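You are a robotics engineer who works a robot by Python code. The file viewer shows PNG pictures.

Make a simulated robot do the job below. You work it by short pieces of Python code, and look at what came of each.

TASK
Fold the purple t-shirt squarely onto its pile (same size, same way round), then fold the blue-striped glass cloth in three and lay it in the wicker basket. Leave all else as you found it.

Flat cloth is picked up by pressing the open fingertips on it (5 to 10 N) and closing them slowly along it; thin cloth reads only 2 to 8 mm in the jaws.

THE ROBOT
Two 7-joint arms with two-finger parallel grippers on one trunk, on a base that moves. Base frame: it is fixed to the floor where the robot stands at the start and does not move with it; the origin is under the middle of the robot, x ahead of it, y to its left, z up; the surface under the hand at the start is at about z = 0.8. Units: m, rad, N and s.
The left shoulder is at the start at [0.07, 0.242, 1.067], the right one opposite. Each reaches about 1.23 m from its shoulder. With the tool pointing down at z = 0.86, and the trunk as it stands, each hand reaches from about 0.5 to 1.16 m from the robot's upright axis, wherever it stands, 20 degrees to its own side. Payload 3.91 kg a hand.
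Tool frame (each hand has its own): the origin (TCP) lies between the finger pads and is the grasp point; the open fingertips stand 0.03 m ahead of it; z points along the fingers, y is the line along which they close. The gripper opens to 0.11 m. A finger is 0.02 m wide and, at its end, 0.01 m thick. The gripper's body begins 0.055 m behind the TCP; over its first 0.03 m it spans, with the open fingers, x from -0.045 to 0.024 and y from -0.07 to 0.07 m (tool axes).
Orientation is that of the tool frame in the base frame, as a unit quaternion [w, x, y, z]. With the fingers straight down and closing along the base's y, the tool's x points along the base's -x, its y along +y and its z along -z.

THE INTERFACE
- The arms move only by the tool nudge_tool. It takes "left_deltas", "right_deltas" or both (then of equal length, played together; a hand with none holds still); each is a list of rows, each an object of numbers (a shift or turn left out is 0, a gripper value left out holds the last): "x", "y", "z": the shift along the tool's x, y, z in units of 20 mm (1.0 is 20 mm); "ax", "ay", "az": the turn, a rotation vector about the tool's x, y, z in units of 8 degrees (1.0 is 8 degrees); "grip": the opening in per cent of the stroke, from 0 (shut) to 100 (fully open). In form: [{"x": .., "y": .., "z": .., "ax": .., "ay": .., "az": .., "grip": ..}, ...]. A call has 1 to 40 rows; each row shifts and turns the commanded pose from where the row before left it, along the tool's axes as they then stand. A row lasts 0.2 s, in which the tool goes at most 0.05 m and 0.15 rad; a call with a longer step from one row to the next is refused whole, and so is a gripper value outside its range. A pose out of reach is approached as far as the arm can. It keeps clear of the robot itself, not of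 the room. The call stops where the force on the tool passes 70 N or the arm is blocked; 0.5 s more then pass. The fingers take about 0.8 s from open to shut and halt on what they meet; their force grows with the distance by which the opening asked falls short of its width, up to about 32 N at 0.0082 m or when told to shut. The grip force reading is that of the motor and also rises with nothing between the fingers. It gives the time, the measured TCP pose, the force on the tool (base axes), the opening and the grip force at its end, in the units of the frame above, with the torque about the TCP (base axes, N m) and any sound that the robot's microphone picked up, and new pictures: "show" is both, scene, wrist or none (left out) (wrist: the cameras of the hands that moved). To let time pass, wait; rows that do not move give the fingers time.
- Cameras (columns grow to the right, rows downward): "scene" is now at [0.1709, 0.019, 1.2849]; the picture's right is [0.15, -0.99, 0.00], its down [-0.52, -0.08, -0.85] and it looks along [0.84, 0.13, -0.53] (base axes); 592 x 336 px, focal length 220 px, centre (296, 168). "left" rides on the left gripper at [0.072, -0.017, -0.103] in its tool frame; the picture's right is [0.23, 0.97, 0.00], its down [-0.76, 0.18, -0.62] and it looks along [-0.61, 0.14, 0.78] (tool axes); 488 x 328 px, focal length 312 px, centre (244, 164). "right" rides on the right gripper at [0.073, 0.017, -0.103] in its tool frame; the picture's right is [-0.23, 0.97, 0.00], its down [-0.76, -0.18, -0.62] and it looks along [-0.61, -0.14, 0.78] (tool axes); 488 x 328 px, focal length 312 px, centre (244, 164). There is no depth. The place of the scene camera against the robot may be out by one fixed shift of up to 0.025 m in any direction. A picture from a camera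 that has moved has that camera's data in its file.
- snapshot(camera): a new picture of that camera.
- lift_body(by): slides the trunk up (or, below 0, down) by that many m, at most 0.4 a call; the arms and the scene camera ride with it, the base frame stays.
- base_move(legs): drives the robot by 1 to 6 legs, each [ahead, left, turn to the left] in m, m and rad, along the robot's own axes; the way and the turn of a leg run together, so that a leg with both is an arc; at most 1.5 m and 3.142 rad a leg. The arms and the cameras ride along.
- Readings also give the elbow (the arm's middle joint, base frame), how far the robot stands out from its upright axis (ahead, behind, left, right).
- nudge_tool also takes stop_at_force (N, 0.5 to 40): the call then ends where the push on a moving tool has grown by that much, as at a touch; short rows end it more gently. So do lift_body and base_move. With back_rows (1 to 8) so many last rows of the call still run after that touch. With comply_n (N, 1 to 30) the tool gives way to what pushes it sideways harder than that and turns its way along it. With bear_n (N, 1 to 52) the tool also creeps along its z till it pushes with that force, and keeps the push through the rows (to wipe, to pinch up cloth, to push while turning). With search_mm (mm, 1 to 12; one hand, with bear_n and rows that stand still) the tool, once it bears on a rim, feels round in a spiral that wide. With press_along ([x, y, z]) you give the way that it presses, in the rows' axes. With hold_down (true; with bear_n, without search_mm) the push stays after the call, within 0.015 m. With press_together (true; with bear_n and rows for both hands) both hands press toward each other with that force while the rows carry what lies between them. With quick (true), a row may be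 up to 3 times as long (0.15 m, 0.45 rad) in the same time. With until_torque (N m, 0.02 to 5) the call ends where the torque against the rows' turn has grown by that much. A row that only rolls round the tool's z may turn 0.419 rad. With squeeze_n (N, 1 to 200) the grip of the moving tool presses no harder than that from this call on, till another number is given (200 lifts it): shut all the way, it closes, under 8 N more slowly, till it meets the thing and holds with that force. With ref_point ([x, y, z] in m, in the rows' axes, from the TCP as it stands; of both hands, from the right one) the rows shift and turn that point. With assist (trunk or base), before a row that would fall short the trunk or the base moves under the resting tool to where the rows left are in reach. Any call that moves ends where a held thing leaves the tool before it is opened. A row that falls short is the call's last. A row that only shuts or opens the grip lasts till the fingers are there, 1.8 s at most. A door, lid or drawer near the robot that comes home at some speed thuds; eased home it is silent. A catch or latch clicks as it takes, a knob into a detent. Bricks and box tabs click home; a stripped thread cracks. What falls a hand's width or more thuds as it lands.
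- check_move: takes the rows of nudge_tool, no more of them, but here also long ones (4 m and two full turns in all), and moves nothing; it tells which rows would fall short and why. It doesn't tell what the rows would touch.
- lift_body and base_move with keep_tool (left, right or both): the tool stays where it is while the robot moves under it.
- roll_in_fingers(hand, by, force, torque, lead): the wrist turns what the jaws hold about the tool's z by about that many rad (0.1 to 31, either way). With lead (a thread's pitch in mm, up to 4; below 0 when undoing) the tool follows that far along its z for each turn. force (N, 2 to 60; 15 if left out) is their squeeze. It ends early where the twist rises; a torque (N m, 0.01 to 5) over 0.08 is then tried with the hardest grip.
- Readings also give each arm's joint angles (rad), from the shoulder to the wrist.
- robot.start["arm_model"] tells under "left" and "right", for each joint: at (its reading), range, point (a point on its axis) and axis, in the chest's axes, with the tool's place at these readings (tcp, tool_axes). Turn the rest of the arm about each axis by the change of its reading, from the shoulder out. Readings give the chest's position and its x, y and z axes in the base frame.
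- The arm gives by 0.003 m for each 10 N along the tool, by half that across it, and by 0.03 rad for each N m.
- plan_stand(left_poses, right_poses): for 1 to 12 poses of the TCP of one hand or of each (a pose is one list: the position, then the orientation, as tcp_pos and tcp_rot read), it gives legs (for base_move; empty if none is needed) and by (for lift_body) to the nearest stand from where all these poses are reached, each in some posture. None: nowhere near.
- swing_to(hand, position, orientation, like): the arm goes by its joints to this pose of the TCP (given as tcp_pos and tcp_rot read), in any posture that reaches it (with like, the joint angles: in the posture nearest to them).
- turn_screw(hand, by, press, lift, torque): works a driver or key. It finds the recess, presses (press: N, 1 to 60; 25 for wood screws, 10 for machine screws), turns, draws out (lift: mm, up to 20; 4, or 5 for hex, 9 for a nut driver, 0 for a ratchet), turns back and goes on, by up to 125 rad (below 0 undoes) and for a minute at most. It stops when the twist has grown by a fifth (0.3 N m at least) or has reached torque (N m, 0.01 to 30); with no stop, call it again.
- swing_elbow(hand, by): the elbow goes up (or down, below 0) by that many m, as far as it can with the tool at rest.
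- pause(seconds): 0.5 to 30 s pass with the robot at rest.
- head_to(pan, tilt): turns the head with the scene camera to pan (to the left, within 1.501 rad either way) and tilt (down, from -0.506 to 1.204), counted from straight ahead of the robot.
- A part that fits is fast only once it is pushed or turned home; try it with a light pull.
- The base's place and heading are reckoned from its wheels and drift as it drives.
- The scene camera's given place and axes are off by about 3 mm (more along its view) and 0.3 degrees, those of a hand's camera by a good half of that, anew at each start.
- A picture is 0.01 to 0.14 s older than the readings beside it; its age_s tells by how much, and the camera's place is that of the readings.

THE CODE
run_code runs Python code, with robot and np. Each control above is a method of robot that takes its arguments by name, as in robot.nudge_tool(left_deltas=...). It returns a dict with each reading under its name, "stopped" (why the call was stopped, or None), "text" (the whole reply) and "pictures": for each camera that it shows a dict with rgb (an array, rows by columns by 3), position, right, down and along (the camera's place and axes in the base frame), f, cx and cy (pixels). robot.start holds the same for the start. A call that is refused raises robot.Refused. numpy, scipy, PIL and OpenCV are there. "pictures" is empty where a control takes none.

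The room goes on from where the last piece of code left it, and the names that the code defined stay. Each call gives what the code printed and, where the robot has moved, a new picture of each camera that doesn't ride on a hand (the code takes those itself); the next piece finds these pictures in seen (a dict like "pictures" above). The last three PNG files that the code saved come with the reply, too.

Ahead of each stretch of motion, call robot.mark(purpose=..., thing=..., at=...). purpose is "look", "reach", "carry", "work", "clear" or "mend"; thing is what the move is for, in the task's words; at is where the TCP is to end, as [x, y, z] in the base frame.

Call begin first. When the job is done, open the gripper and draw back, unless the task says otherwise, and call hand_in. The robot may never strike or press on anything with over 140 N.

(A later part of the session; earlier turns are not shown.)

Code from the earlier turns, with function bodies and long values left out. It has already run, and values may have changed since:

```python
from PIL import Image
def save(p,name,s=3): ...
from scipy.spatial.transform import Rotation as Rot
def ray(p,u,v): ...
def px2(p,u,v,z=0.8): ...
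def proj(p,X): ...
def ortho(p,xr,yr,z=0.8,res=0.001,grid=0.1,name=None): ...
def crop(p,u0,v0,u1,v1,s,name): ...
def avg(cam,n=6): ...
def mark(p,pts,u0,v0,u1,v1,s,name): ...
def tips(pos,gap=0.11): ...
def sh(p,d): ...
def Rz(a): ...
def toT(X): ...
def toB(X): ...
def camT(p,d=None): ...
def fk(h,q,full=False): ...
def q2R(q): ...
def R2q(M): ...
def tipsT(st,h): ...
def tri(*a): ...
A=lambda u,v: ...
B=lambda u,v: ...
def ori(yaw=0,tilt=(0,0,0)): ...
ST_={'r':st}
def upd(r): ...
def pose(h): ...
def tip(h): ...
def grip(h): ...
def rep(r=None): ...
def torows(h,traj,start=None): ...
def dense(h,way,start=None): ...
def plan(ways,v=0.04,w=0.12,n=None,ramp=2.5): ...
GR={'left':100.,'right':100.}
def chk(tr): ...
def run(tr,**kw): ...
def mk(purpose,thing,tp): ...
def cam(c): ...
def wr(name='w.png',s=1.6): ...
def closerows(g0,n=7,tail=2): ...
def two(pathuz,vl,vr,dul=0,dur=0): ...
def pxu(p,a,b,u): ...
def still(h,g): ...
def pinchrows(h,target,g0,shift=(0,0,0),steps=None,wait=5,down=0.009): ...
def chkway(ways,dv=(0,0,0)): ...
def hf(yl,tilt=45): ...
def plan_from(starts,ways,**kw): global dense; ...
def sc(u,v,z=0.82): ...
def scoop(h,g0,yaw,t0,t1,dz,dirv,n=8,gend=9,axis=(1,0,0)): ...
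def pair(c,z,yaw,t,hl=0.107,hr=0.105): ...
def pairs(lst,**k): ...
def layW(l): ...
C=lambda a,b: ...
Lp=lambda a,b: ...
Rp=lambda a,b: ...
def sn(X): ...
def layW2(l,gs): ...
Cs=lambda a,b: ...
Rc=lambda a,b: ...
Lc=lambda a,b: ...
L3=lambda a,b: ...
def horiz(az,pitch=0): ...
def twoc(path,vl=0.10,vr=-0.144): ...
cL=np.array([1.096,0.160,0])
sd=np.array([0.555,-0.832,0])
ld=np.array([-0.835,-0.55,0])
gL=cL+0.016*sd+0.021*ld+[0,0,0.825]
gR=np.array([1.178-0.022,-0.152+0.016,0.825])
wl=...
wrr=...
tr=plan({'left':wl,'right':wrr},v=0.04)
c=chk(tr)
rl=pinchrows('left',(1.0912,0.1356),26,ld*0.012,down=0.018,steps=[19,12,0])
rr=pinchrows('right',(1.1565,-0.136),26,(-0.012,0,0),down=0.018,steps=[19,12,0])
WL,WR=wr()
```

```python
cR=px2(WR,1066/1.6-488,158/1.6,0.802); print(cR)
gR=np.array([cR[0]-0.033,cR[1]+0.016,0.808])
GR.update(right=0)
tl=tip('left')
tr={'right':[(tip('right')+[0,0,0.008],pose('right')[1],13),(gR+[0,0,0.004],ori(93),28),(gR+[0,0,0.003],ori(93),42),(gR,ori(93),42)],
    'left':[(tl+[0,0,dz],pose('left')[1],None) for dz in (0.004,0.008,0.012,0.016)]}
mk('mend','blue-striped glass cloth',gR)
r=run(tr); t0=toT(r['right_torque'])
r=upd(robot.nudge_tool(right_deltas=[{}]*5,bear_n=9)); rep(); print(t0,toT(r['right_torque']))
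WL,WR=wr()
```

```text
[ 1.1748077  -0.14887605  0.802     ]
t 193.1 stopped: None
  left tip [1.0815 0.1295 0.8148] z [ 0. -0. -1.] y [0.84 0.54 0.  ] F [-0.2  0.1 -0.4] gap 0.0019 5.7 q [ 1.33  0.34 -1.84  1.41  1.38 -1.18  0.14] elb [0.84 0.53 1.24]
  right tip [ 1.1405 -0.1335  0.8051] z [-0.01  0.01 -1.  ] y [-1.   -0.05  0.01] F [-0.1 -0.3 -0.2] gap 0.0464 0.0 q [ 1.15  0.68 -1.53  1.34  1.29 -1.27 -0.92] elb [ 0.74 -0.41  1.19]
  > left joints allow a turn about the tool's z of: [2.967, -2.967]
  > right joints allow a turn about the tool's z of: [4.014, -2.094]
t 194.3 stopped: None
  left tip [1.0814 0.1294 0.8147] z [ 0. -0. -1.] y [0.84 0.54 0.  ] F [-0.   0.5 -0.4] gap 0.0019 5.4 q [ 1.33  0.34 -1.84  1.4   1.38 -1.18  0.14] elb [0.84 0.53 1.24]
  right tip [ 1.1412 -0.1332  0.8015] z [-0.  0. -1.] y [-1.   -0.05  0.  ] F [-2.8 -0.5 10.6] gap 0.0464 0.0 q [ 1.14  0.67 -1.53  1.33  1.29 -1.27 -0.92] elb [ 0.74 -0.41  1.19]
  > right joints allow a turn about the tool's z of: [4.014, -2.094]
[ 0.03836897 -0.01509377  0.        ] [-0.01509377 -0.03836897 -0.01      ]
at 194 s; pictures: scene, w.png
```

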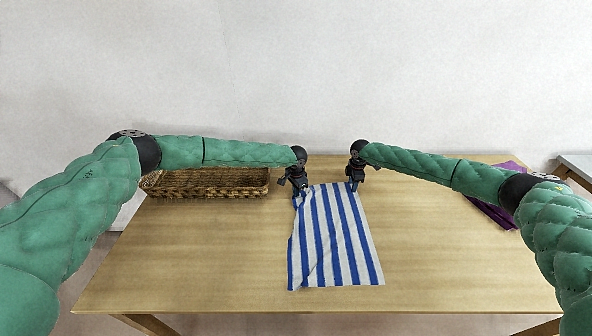

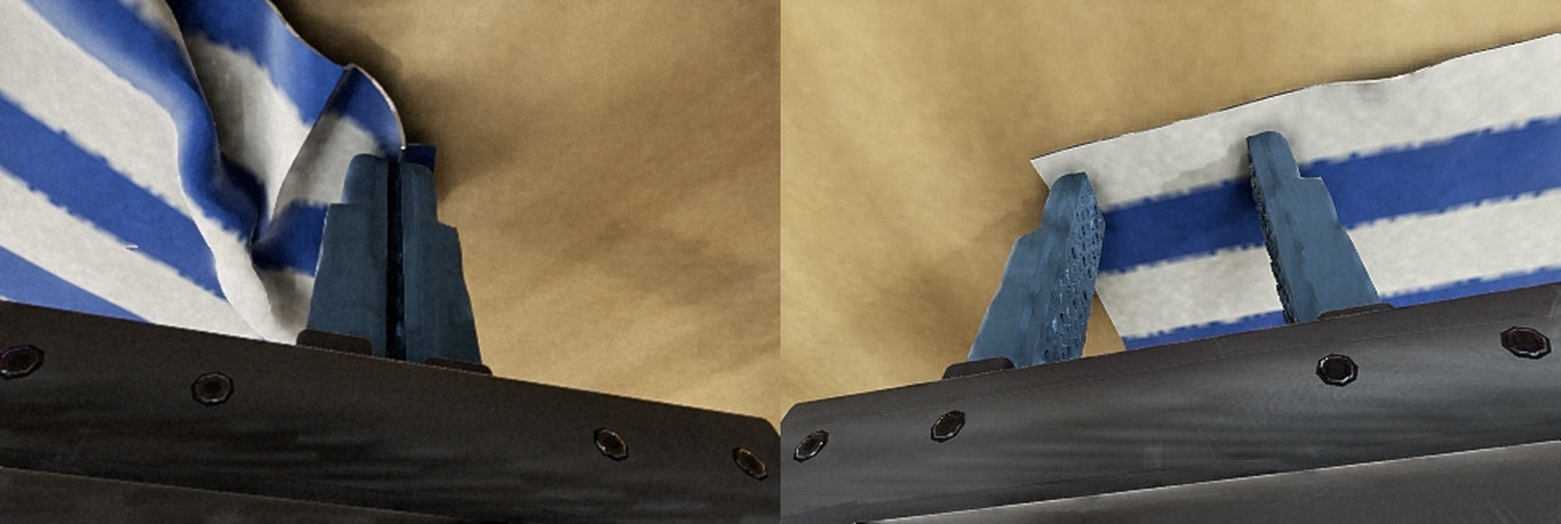

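```python
rows=[{'x':0.01*(-1)**i,'grip':g} for i,g in enumerate([37,32,27,22,17,12,0])]+[{'grip':0}]
r=upd(robot.nudge_tool(right_deltas=rows,bear_n=9)); GR.update(right=0); rep()
WL,WR=wr()
```

```text
t 202.1 stopped: None
  left tip [1.0814 0.1296 0.8149] z [ 0. -0. -1.] y [0.84 0.54 0.  ] F [-0.1  0.2 -0.1] gap 0.0019 5.8 q [ 1.33  0.34 -1.84  1.4   1.38 -1.18  0.14] elb [0.84 0.53 1.24]
  right tip [ 1.1412 -0.1334  0.8015] z [-0. -0. -1.] y [-1.   -0.05  0.  ] F [ 0.  -1.5  7.3] gap 0.0049 5.6 q [ 1.14  0.67 -1.52  1.33  1.28 -1.27 -0.92] elb [ 0.74 -0.41  1.18]
  > right joints allow a turn about the tool's z of: [4.014, -2.094]
at 202 s; pictures: scene, w.png
```

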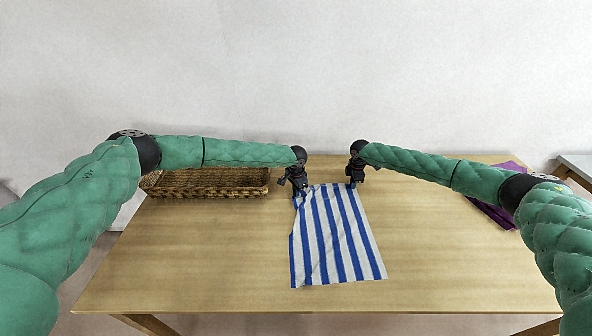

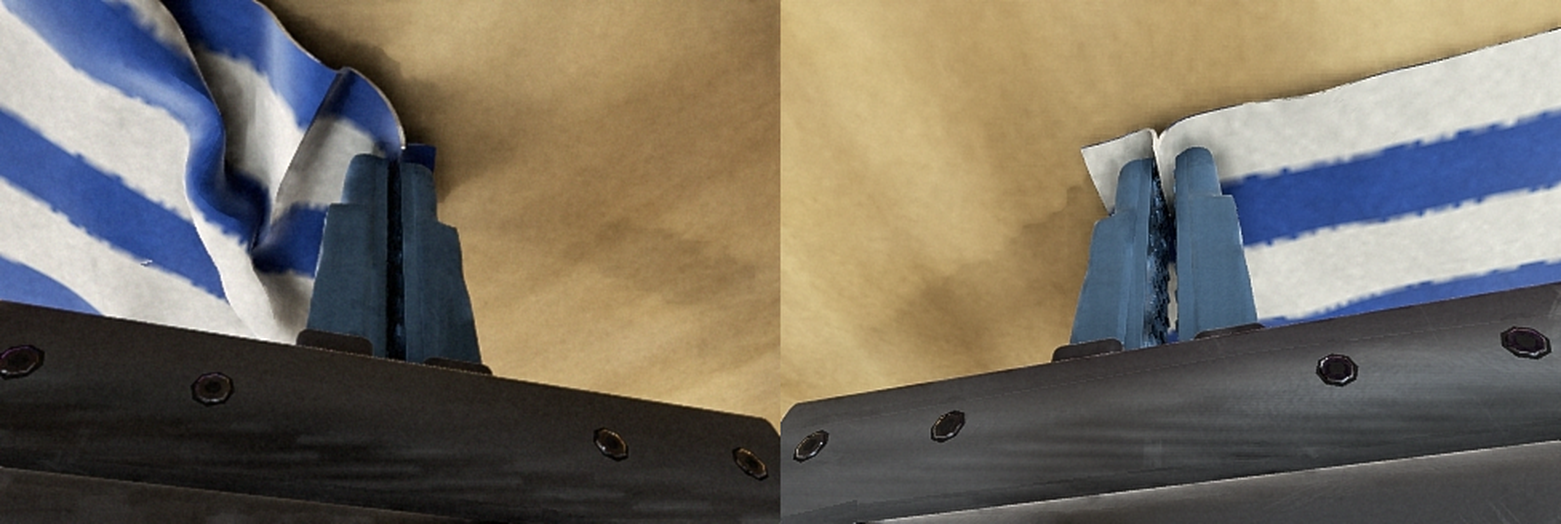

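```python
tr=plan({'left':[([1.125,0.148,0.855],ori(-75),None),([1.187,0.160,0.862],ori(-90),None)],'right':[([1.135,-0.134,0.845],ori(91),None),([1.155,-0.136,0.862],ori(90),None)]},v=0.018,w=0.09)
c=chk(tr); print(len(tr['left']),c)
mk('work','blue-striped glass cloth',[1.187,0.160,0.862])
r=run(tr)
WL,WR=wr(); ST=cam('scene'); ortho(ST,(0.6,1.3),(-0.35,0.35),z=0.803,res=0.0006,grid=0.05,name='o.png');
```

```text
10 every row is in reach
t 204.6 stopped: None
  left tip [1.1872 0.1591 0.8619] z [ 0.01 -0.   -1.  ] y [ 1.   -0.    0.01] F [-0.5 -0.5 -0.1] gap 0.0019 6.0 q [ 1.38  0.29 -1.8   1.16  1.5  -1.22 -0.67] elb [0.85 0.51 1.26]
  right tip [ 1.1546 -0.1364  0.8579] z [ 0.    0.01 -1.  ] y [-1.  0. -0.] F [ 0.1  0.3 -0.3] gap 0.0023 32.0 q [ 1.19  0.69 -1.49  1.37  1.31 -1.34 -0.88] elb [ 0.75 -0.42  1.21]
  > left joints allow a turn about the tool's z of: [2.269, -3.665]
  > right joints allow a turn about the tool's z of: [4.014, -2.094]
at 205 s; pictures: scene, w.png, o.png
```

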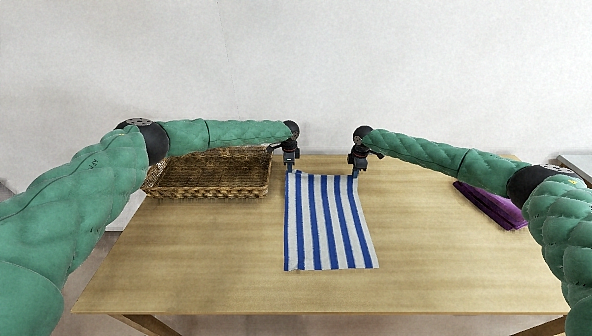

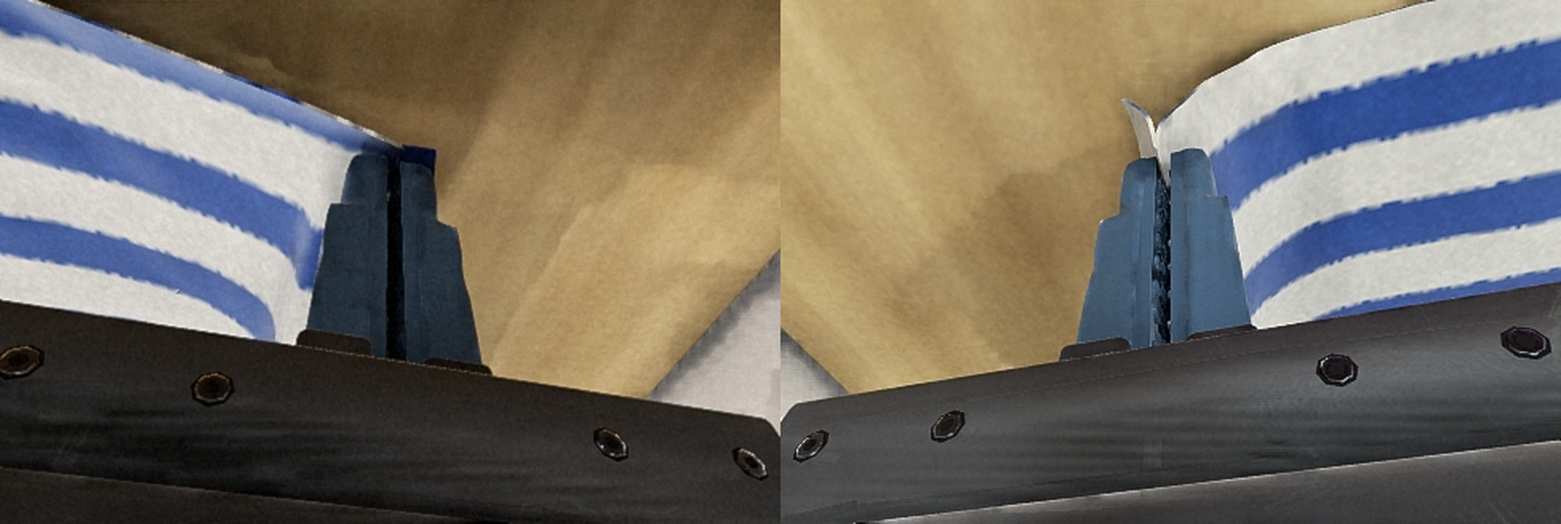

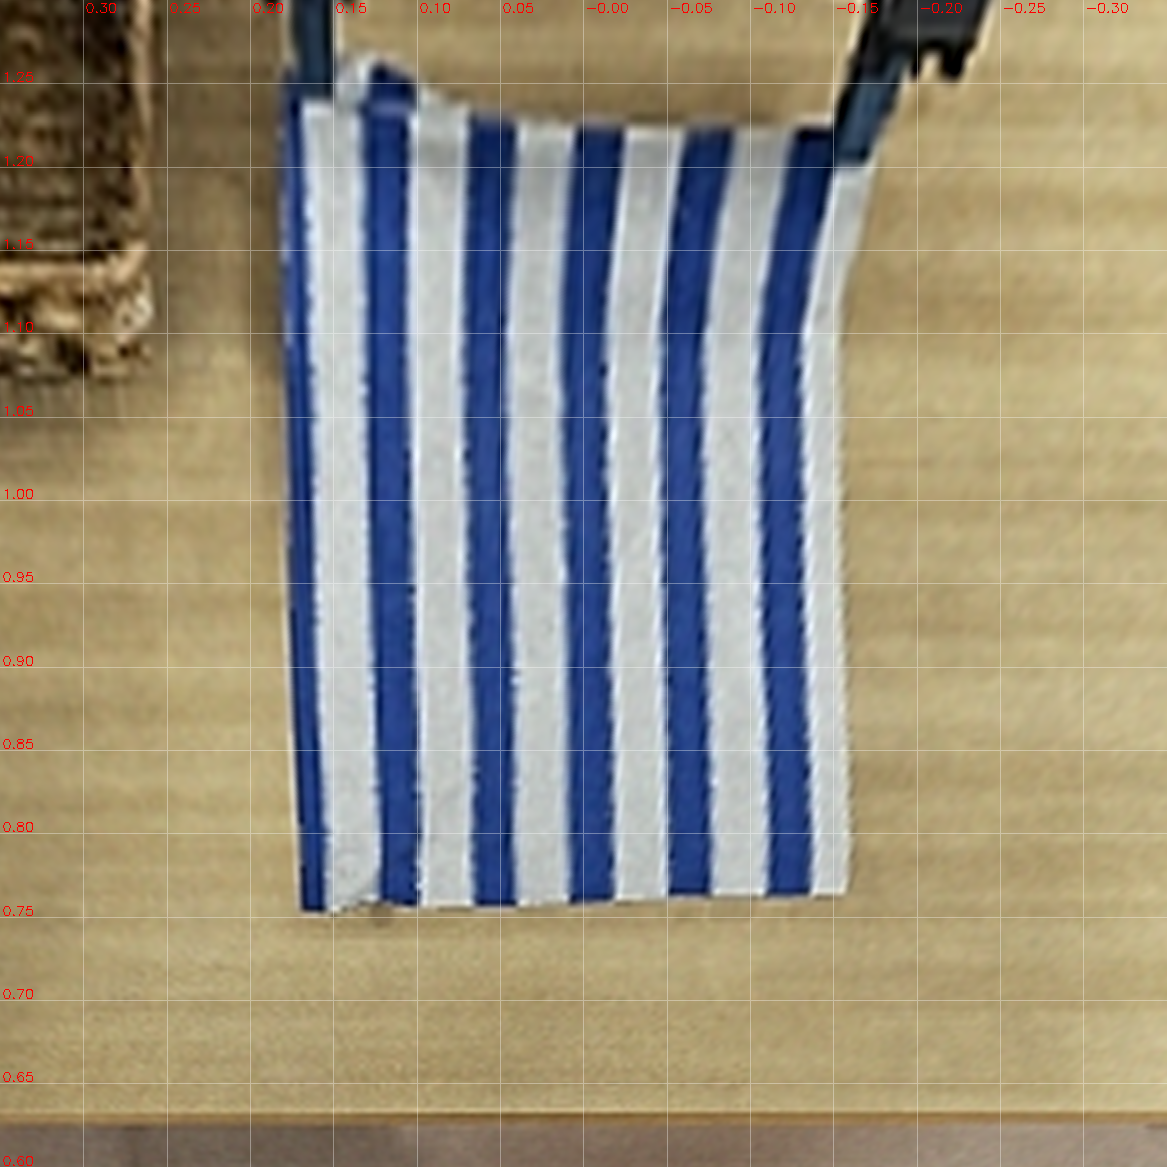

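```python
ts=(8,17,27,35,40)
wl=[([u,0.160,0.801+h],ori(-89,(0,-t,0)),None) for (u,h),t in zip([(1.13,0.097),(1.07,0.108),(1.01,0.072),(0.966,0.033),(0.950,0.020)],ts)]
wrr=[([u,-0.137,0.801+h],ori(91,(0,-t,0)),None) for (u,h),t in zip([(1.12,0.076),(1.08,0.085),(1.036,0.057),(0.999,0.029),(0.985,0.020)],ts)]
tr=plan({'left':wl,'right':wrr},v=0.024,w=0.1)
c=chk(tr); print(len(tr['left']),c)
mk('work','blue-striped glass cloth',wl[-1][0])
r=run(tr)
WL,WR=wr(); ST=cam('scene'); ortho(ST,(0.65,1.2),(-0.3,0.3),z=0.805,res=0.0006,grid=0.05,name='o.png');
```

```text
15 every row is in reach
t 208.3 stopped: None
  left tip [0.9497 0.1602 0.8221] z [ 0.64 -0.01 -0.77] y [0.77 0.02 0.64] F [ 0.1 -1.5  0.1] gap 0.0019 5.6 q [ 1.3   0.49 -2.04  1.97  0.34 -1.29  0.36] elb [0.8  0.61 1.22]
  right tip [ 0.9846 -0.1371  0.8219] z [ 0.64 -0.   -0.77] y [-0.77 -0.03 -0.64] F [-0.1  1.2 -0.2] gap 0.0023 31.7 q [ 0.92  1.   -1.55  2.    0.27 -1.02 -0.18] elb [ 0.59 -0.54  1.17]
  > left joints allow a turn about the tool's z of: [3.84, -4.189]
  > right joints allow a turn about the tool's z of: [4.712, -3.491]
at 208 s; pictures: scene, w.png, o.png
```

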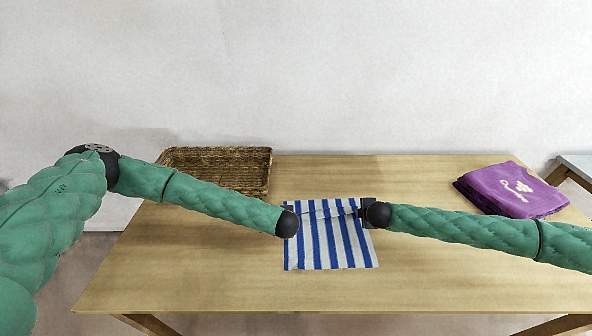

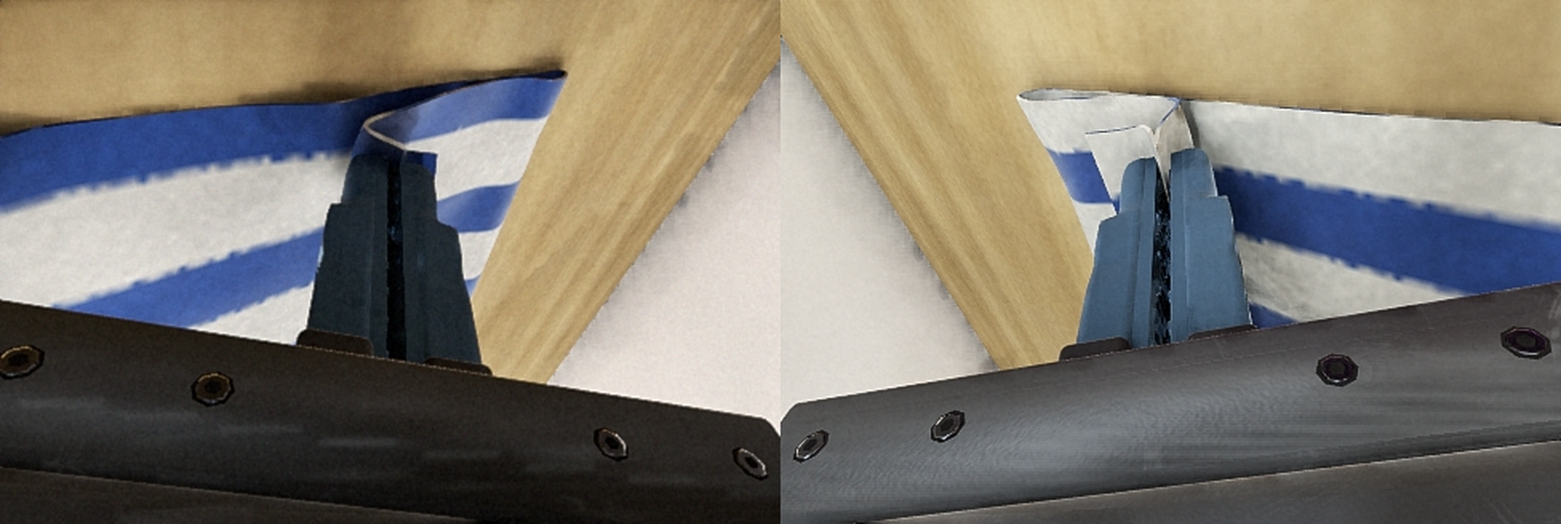

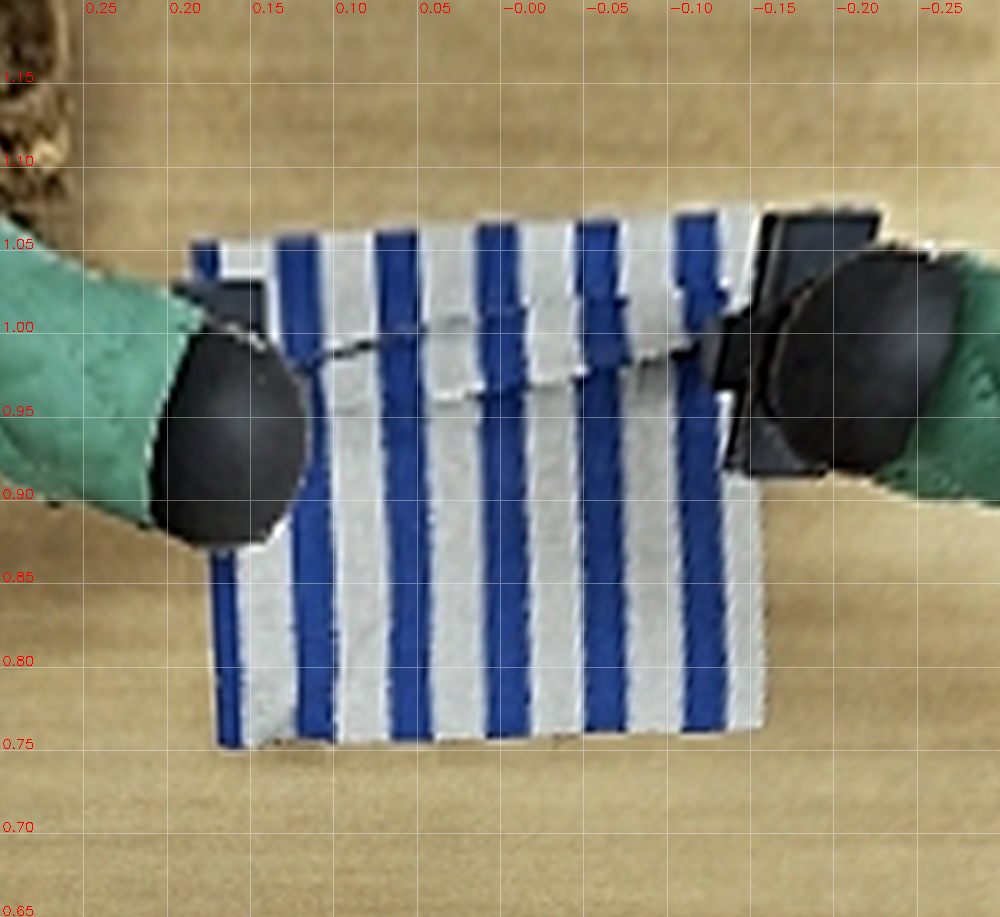

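```python
GR.update(left=22,right=22)
tr={}
for h,yw in(('left',-89),('right',91)):
    t0=tip(h)
    tr[h]=[(t0+[du,0,dz],ori(yw,(0,-t,0)),g) for du,dz,t,g in [(0,0.001,40,22),(0,0.001,40,22),(-0.008,0.002,37,28),(-0.02,0.002,32,35),(-0.035,0.003,26,42),(-0.05,0.006,20,42),(-0.06,0.012,16,42)]]
mk('clear','blue-striped glass cloth',tr['left'][-1][0])
r=run(tr)
WL,WR=wr(); ST=cam('scene'); ortho(ST,(0.65,1.2),(-0.3,0.3),z=0.805,res=0.0006,grid=0.05,name='o.png');
```

```text
t 210.3 stopped: None
  left tip [0.8893 0.1604 0.8343] z [ 0.28  0.   -0.96] y [0.96 0.02 0.28] F [-0.1  0.4 -0.1] gap 0.0464 0.0 q [ 1.35  0.52 -1.99  2.01  0.83 -1.23  0.18] elb [0.81 0.62 1.25]
  right tip [ 0.9248 -0.1373  0.8332] z [ 0.28  0.   -0.96] y [-0.96 -0.01 -0.28] F [ 0.  -0.5 -0.7] gap 0.0464 0.1 q [ 1.02  1.02 -1.57  2.04  0.81 -1.17 -0.4 ] elb [ 0.6  -0.54  1.2 ]
  > left joints allow a turn about the tool's z of: [3.491, -4.189]
  > right joints allow a turn about the tool's z of: [4.712, -2.967]
at 210 s; pictures: scene, w.png, o.png
```

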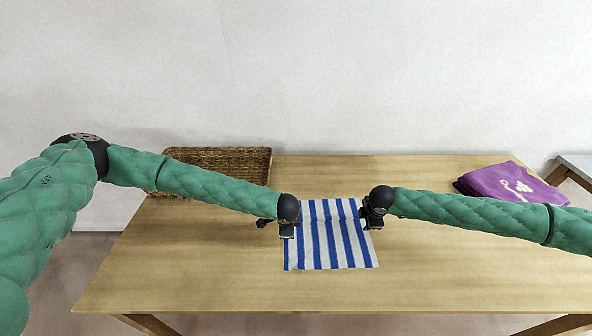

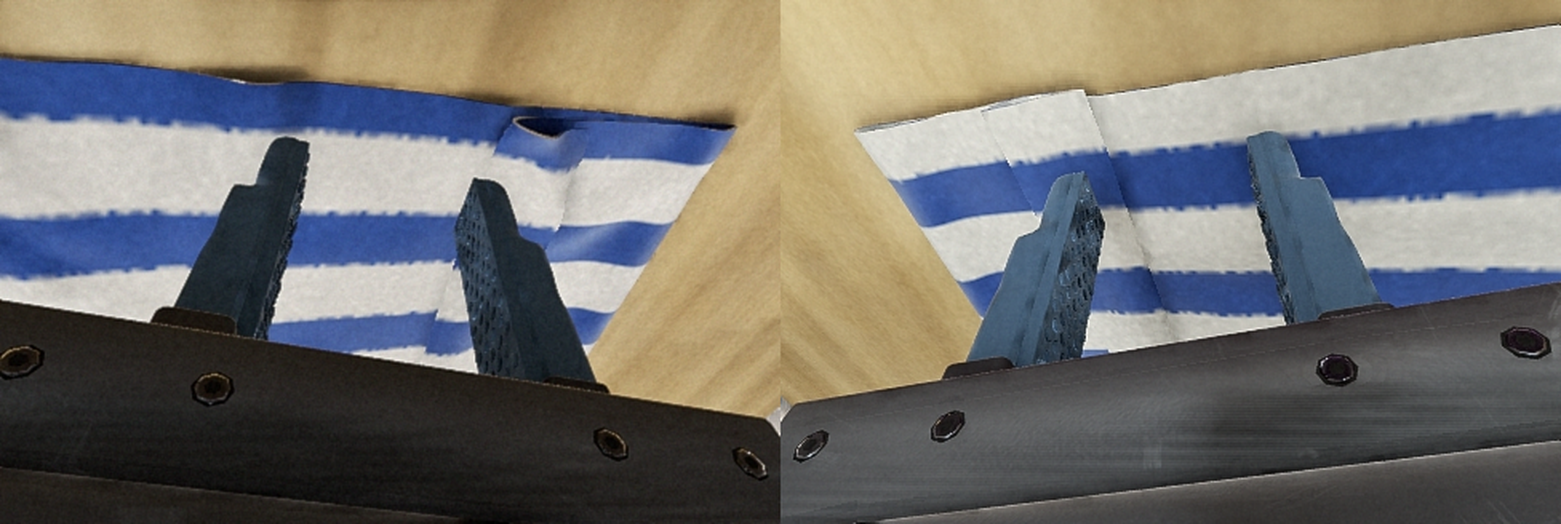

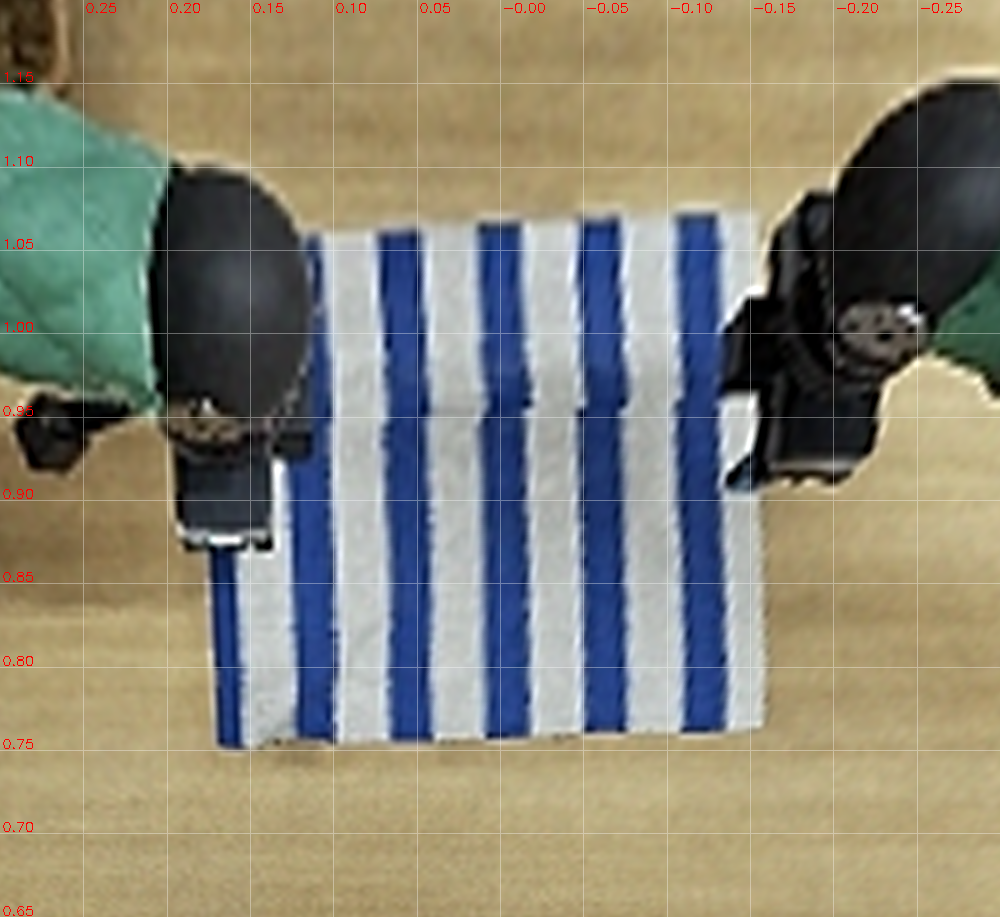

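```python
WL=camT(avg('left',3)); WR=camT(avg('right',3))
a=ortho(WL,(0.88,1.09),(0.03,0.21),z=0.805,res=0.0003,grid=0.02)
b=ortho(WR,(0.88,1.09),(-0.19,-0.01),z=0.805,res=0.0003,grid=0.02)
Image.fromarray(np.hstack([a[:700],b[:700]])).save('c.png')
crop(WL,260,40,480,240,6,'wl.png'); crop(WR,30,30,270,240,6,'wr.png')
```

```text
at 210 s; pictures: c.png, wl.png, wr.png
```

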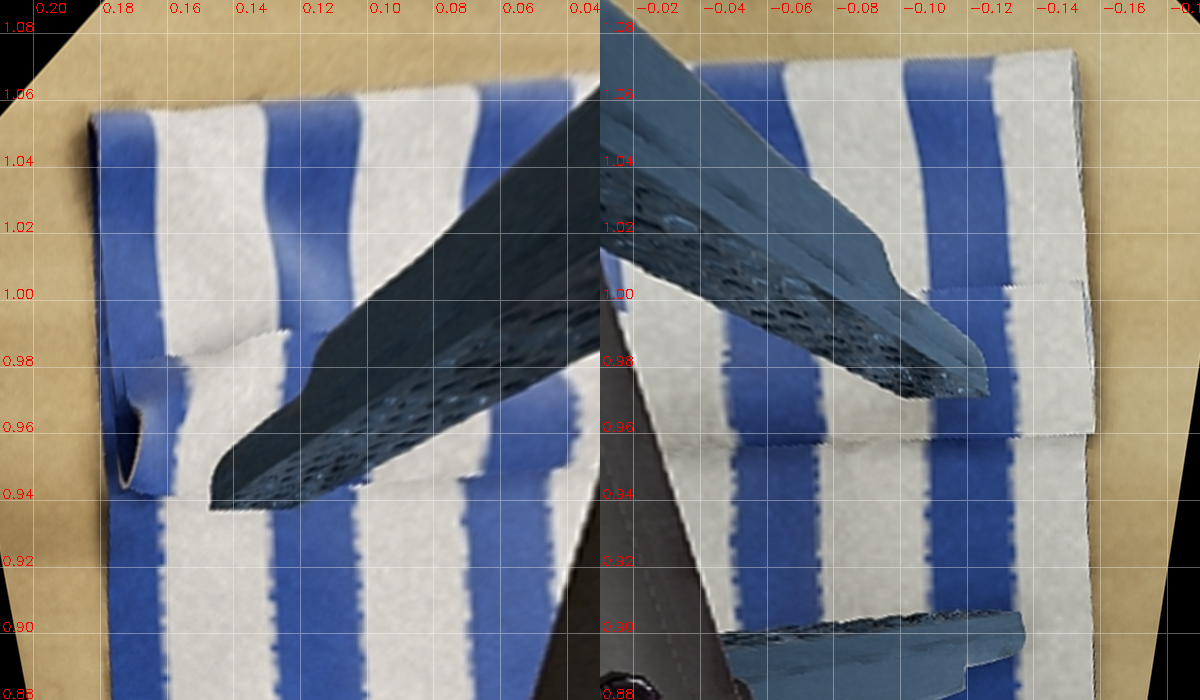

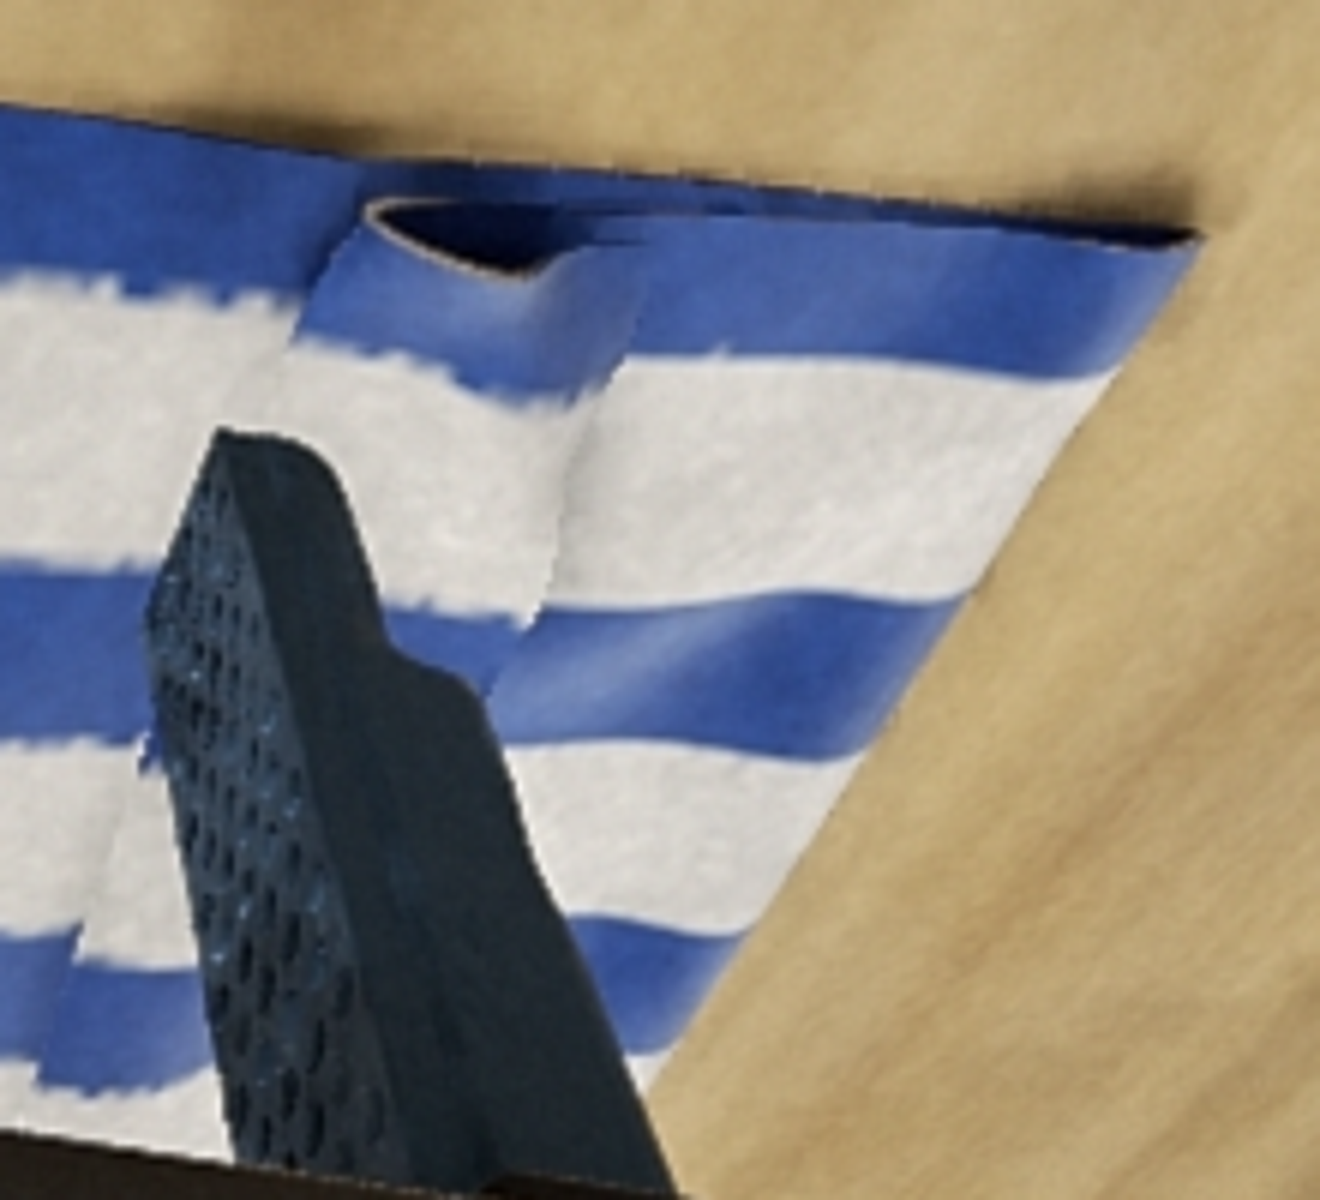

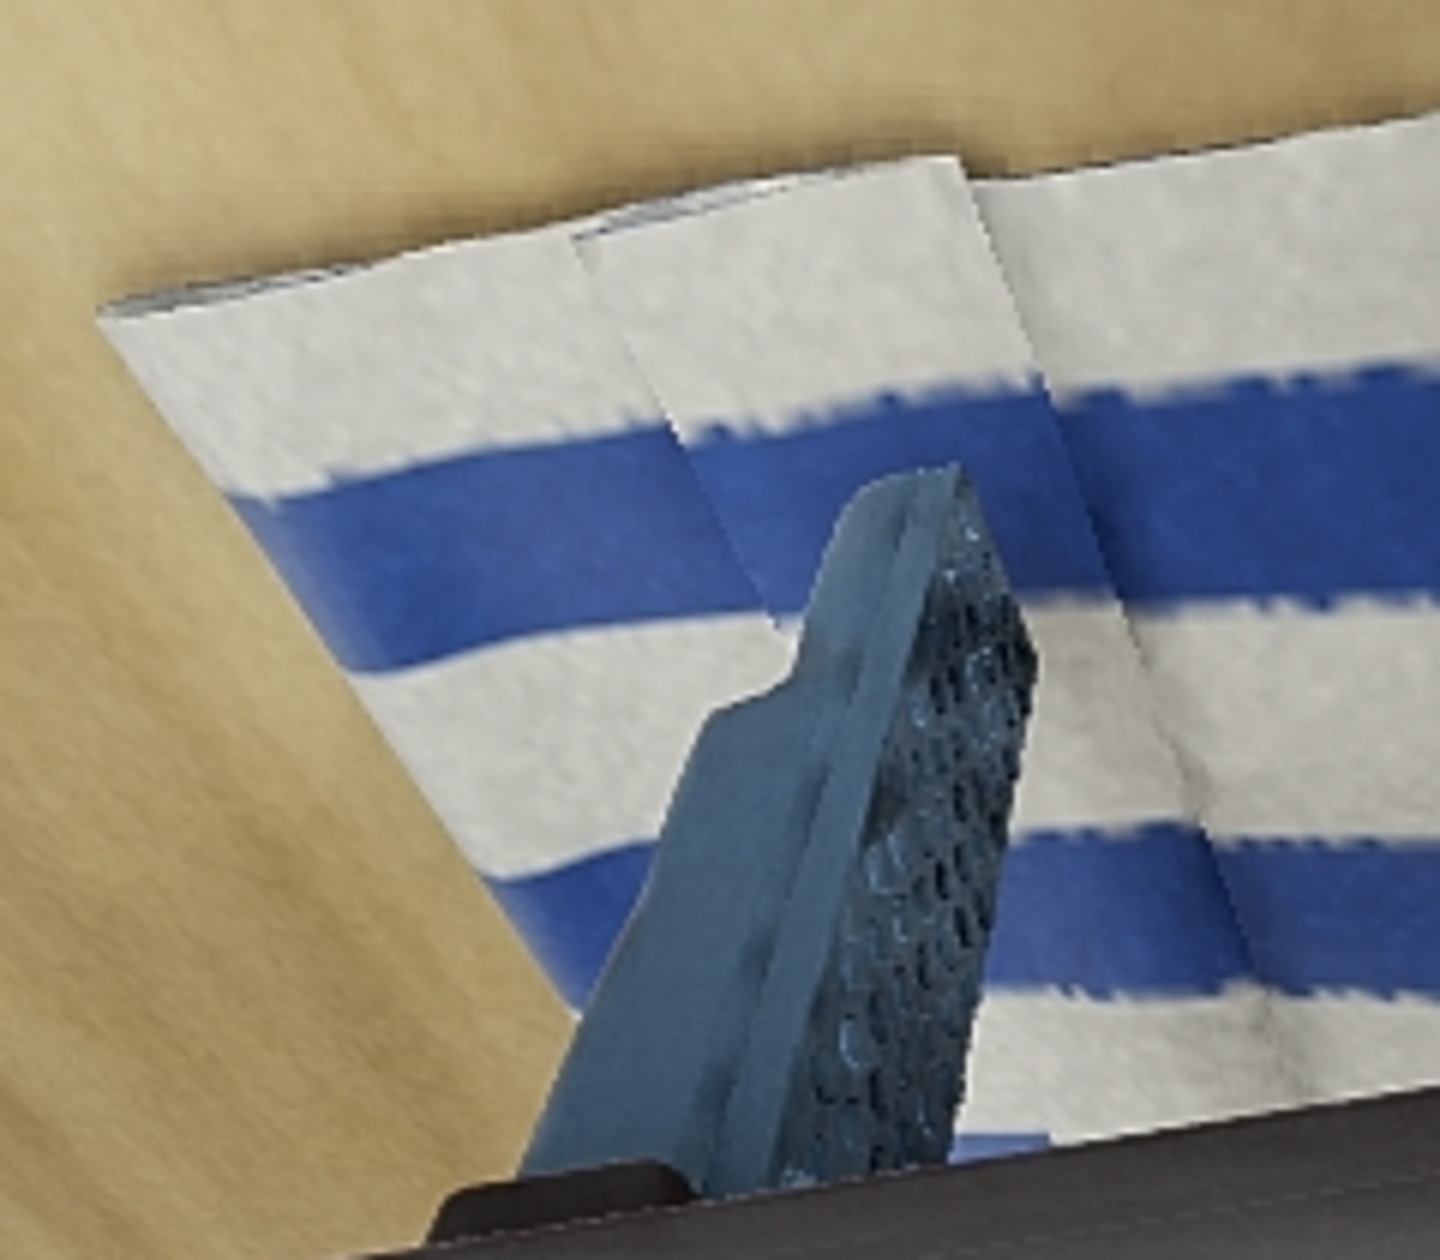

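```python
GR.update(left=42,right=42)
gl=np.array([0.993,0.159,0.812]); gr=np.array([1.013,-0.139,0.810])
tr=plan({'left':[(gl+[-0.02,0,0.022],ori(-87,(0,0,0)),20),(gl,ori(-87,(0,2.1,0)),20)],'right':[(gr+[-0.02,0,0.022],ori(93,(0,0,0)),20),(gr,ori(93,(0,2.1,0)),20)]},v=0.028,w=0.1,ramp=1.5)
mk('mend','blue-striped glass cloth',[0.95,0.159,0.803])
r=run(tr); T0={h:toT(r[h+'_torque']) for h in('left','right')}; F0={h:toT(r[h+'_ft_force']) for h in T0}
r=upd(robot.nudge_tool(left_deltas=[{'z':0.25}]+[{}]*4,right_deltas=[{'z':0.15}]+[{}]*4,bear_n=7)); rep()
def load(h):
    r=ST_['r']; F=toT(r[h+'_ft_force'])-F0[h]; T=toT(r[h+'_torque'])-T0[h]
    return round(float(-(T[1]+0.03*F[0])/F[2]),4), round(float(np.degrees(-pose(h)[1][0,2])),2)
print('centre of pressure along u, tilt:',load('left'),load('right'))
WL,WR=wr()
```

```text
t 212.0 stopped: None
  left tip [0.9929 0.159  0.8113] z [-0.04 -0.   -1.  ] y [ 1.    0.05 -0.04] F [-0.2  0.2 -0.2] gap 0.0224 0.0 q [ 1.34  0.44 -1.9   1.63  1.35 -1.18 -0.26] elb [0.82 0.59 1.24]
  right tip [ 1.0131 -0.1395  0.81  ] z [-0.04  0.   -1.  ] y [-1.   -0.05  0.04] F [ 0.1 -0.6 -0.2] gap 0.0224 0.0 q [ 1.11  0.85 -1.56  1.68  1.24 -1.29 -0.75] elb [ 0.68 -0.48  1.2 ]
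  > left joints allow a turn about the tool's z of: [2.618, -3.316]
  > right joints allow a turn about the tool's z of: [3.84, -2.269]
t 213.2 stopped: None
  left tip [0.9933 0.1593 0.8029] z [-0.04  0.   -1.  ] y [ 1.    0.05 -0.04] F [-1.6  0.1  8.6] gap 0.0224 0.0 q [ 1.33  0.44 -1.9   1.62  1.34 -1.17 -0.26] elb [0.82 0.58 1.24]
  right tip [ 1.013  -0.139   0.8031] z [-0.03  0.   -1.  ] y [-1.   -0.05  0.03] F [-0.7 -1.8  6.9] gap 0.0224 0.0 q [ 1.1   0.84 -1.56  1.66  1.23 -1.28 -0.75] elb [ 0.68 -0.48  1.19]
  > left joints allow a turn about the tool's z of: [2.618, -3.316]
  > right joints allow a turn about the tool's z of: [3.84, -2.269]
centre of pressure along u, tilt: (0.0025, 2.1) (0.0078, 1.78)
at 213 s; pictures: scene, w.png
```

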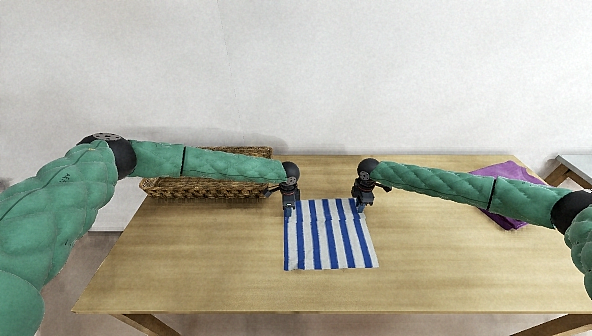

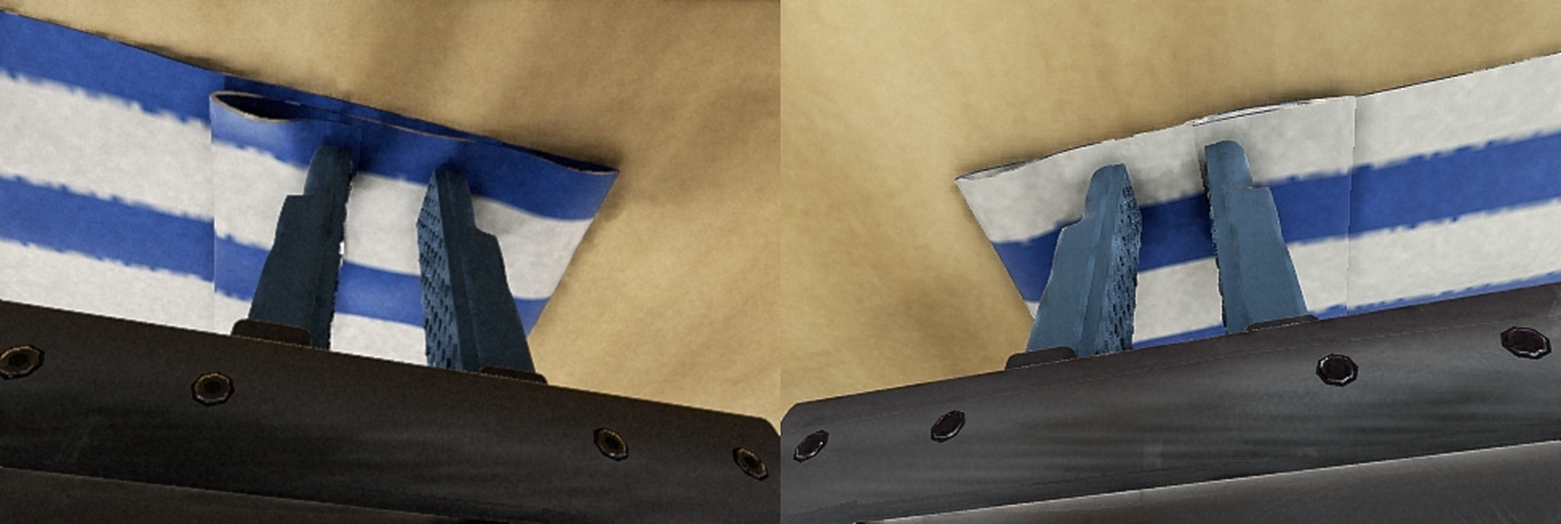

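```python
tr={}
for h,yw,k in(('left',-87,2.1),('right',93,1.6)):
    t0=tip(h); M0=pose(h)[1]; th0=load(h)[1]; ax=np.array([np.cos(np.radians(3)),np.sin(np.radians(3)),0]); o=[]
    for g in np.linspace(20,100,12)[1:]:
        gap=g*1.1; th=k*30/(gap+8)
        o.append((t0-ax*(gap-22)/2000,Rot.from_rotvec([0,np.radians(th-th0),0]).as_matrix()@M0,g))
    tr[h]=o
r=run(tr,bear_n=7); print(load('left'),load('right'))
WL,WR=wr(); ST=cam('scene'); ortho(ST,(0.65,1.2),(-0.3,0.3),z=0.805,res=0.0006,grid=0.05,name='o.png');
```

```text
t 215.8 stopped: None
  left tip [0.9504 0.1565 0.8024] z [-0.  0. -1.] y [ 1.    0.06 -0.  ] F [ 0.7 -0.1  4.1] gap 0.1098 0.5 q [ 1.32  0.47 -1.92  1.73  1.24 -1.17 -0.14] elb [0.82 0.6  1.24]
  right tip [ 0.9691 -0.141   0.8027] z [-0.  0. -1.] y [-1.   -0.06  0.  ] F [ 0.9 -0.5  2.6] gap 0.1098 0.4 q [ 1.07  0.9  -1.57  1.78  1.16 -1.26 -0.68] elb [ 0.66 -0.5   1.2 ]
  > left joints allow a turn about the tool's z of: [2.793, -3.316]
  > right joints allow a turn about the tool's z of: [3.84, -2.269]
(0.0634, 0.07) (0.075, 0.16)
at 216 s; pictures: scene, w.png, o.png
```

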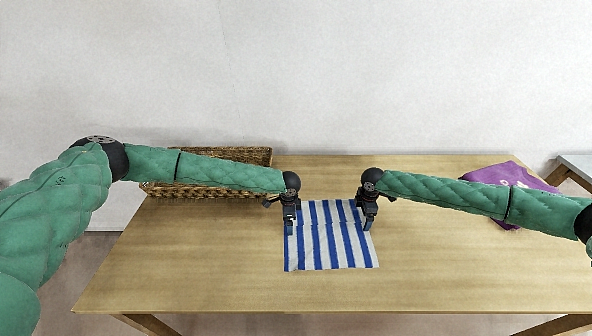

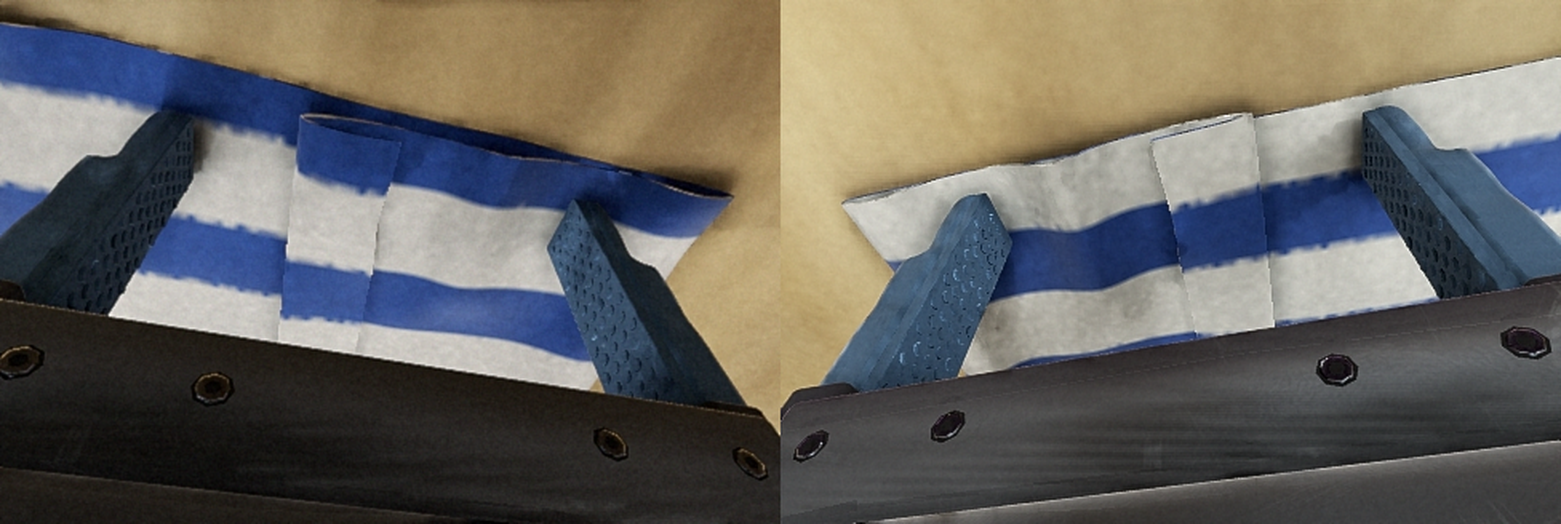

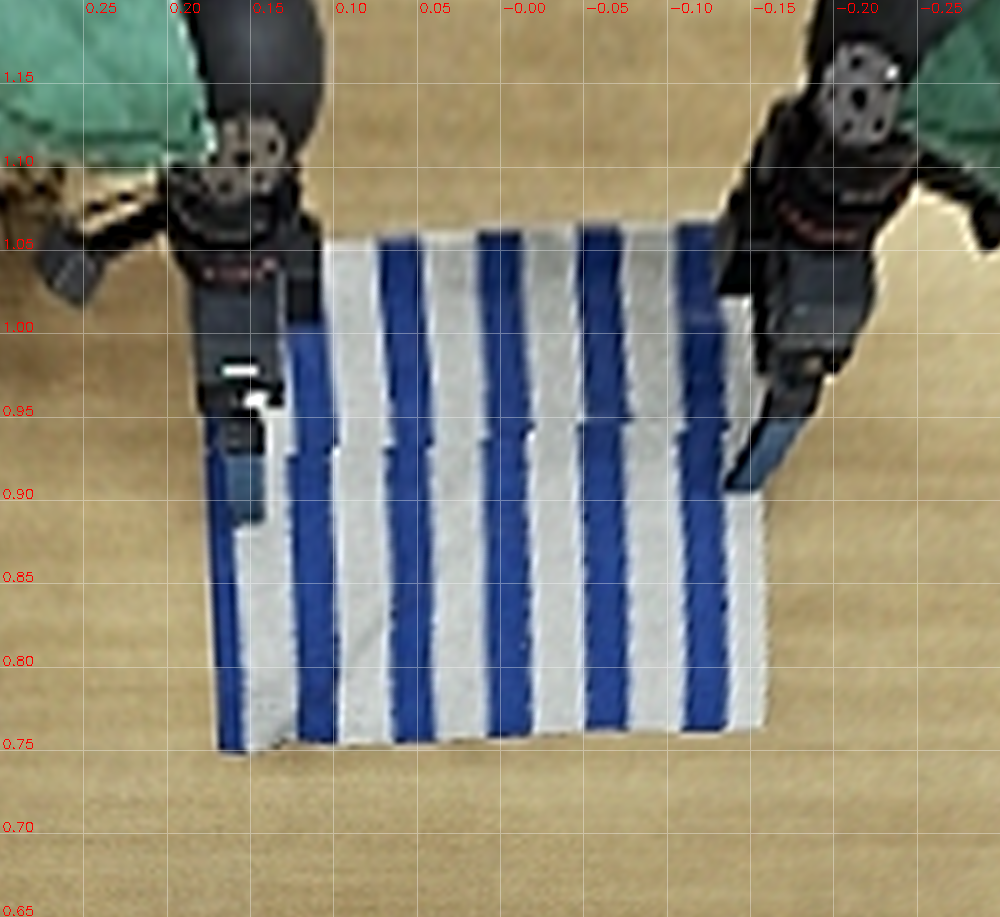

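```python
rep()
S=cam('scene'); save(S,'s.png',2)
WL,WR=wr()
```

```text
t 215.8 stopped: None
  left tip [0.9504 0.1565 0.8024] z [-0.  0. -1.] y [ 1.    0.06 -0.  ] F [ 0.7 -0.1  4.1] gap 0.1098 0.5 q [ 1.32  0.47 -1.92  1.73  1.24 -1.17 -0.14] elb [0.82 0.6  1.24]
  right tip [ 0.9691 -0.141   0.8027] z [-0.  0. -1.] y [-1.   -0.06  0.  ] F [ 0.9 -0.5  2.6] gap 0.1098 0.4 q [ 1.07  0.9  -1.57  1.78  1.16 -1.26 -0.68] elb [ 0.66 -0.5   1.2 ]
  > left joints allow a turn about the tool's z of: [2.793, -3.316]
  > right joints allow a turn about the tool's z of: [3.84, -2.269]
at 216 s; pictures: s.png, w.png
```

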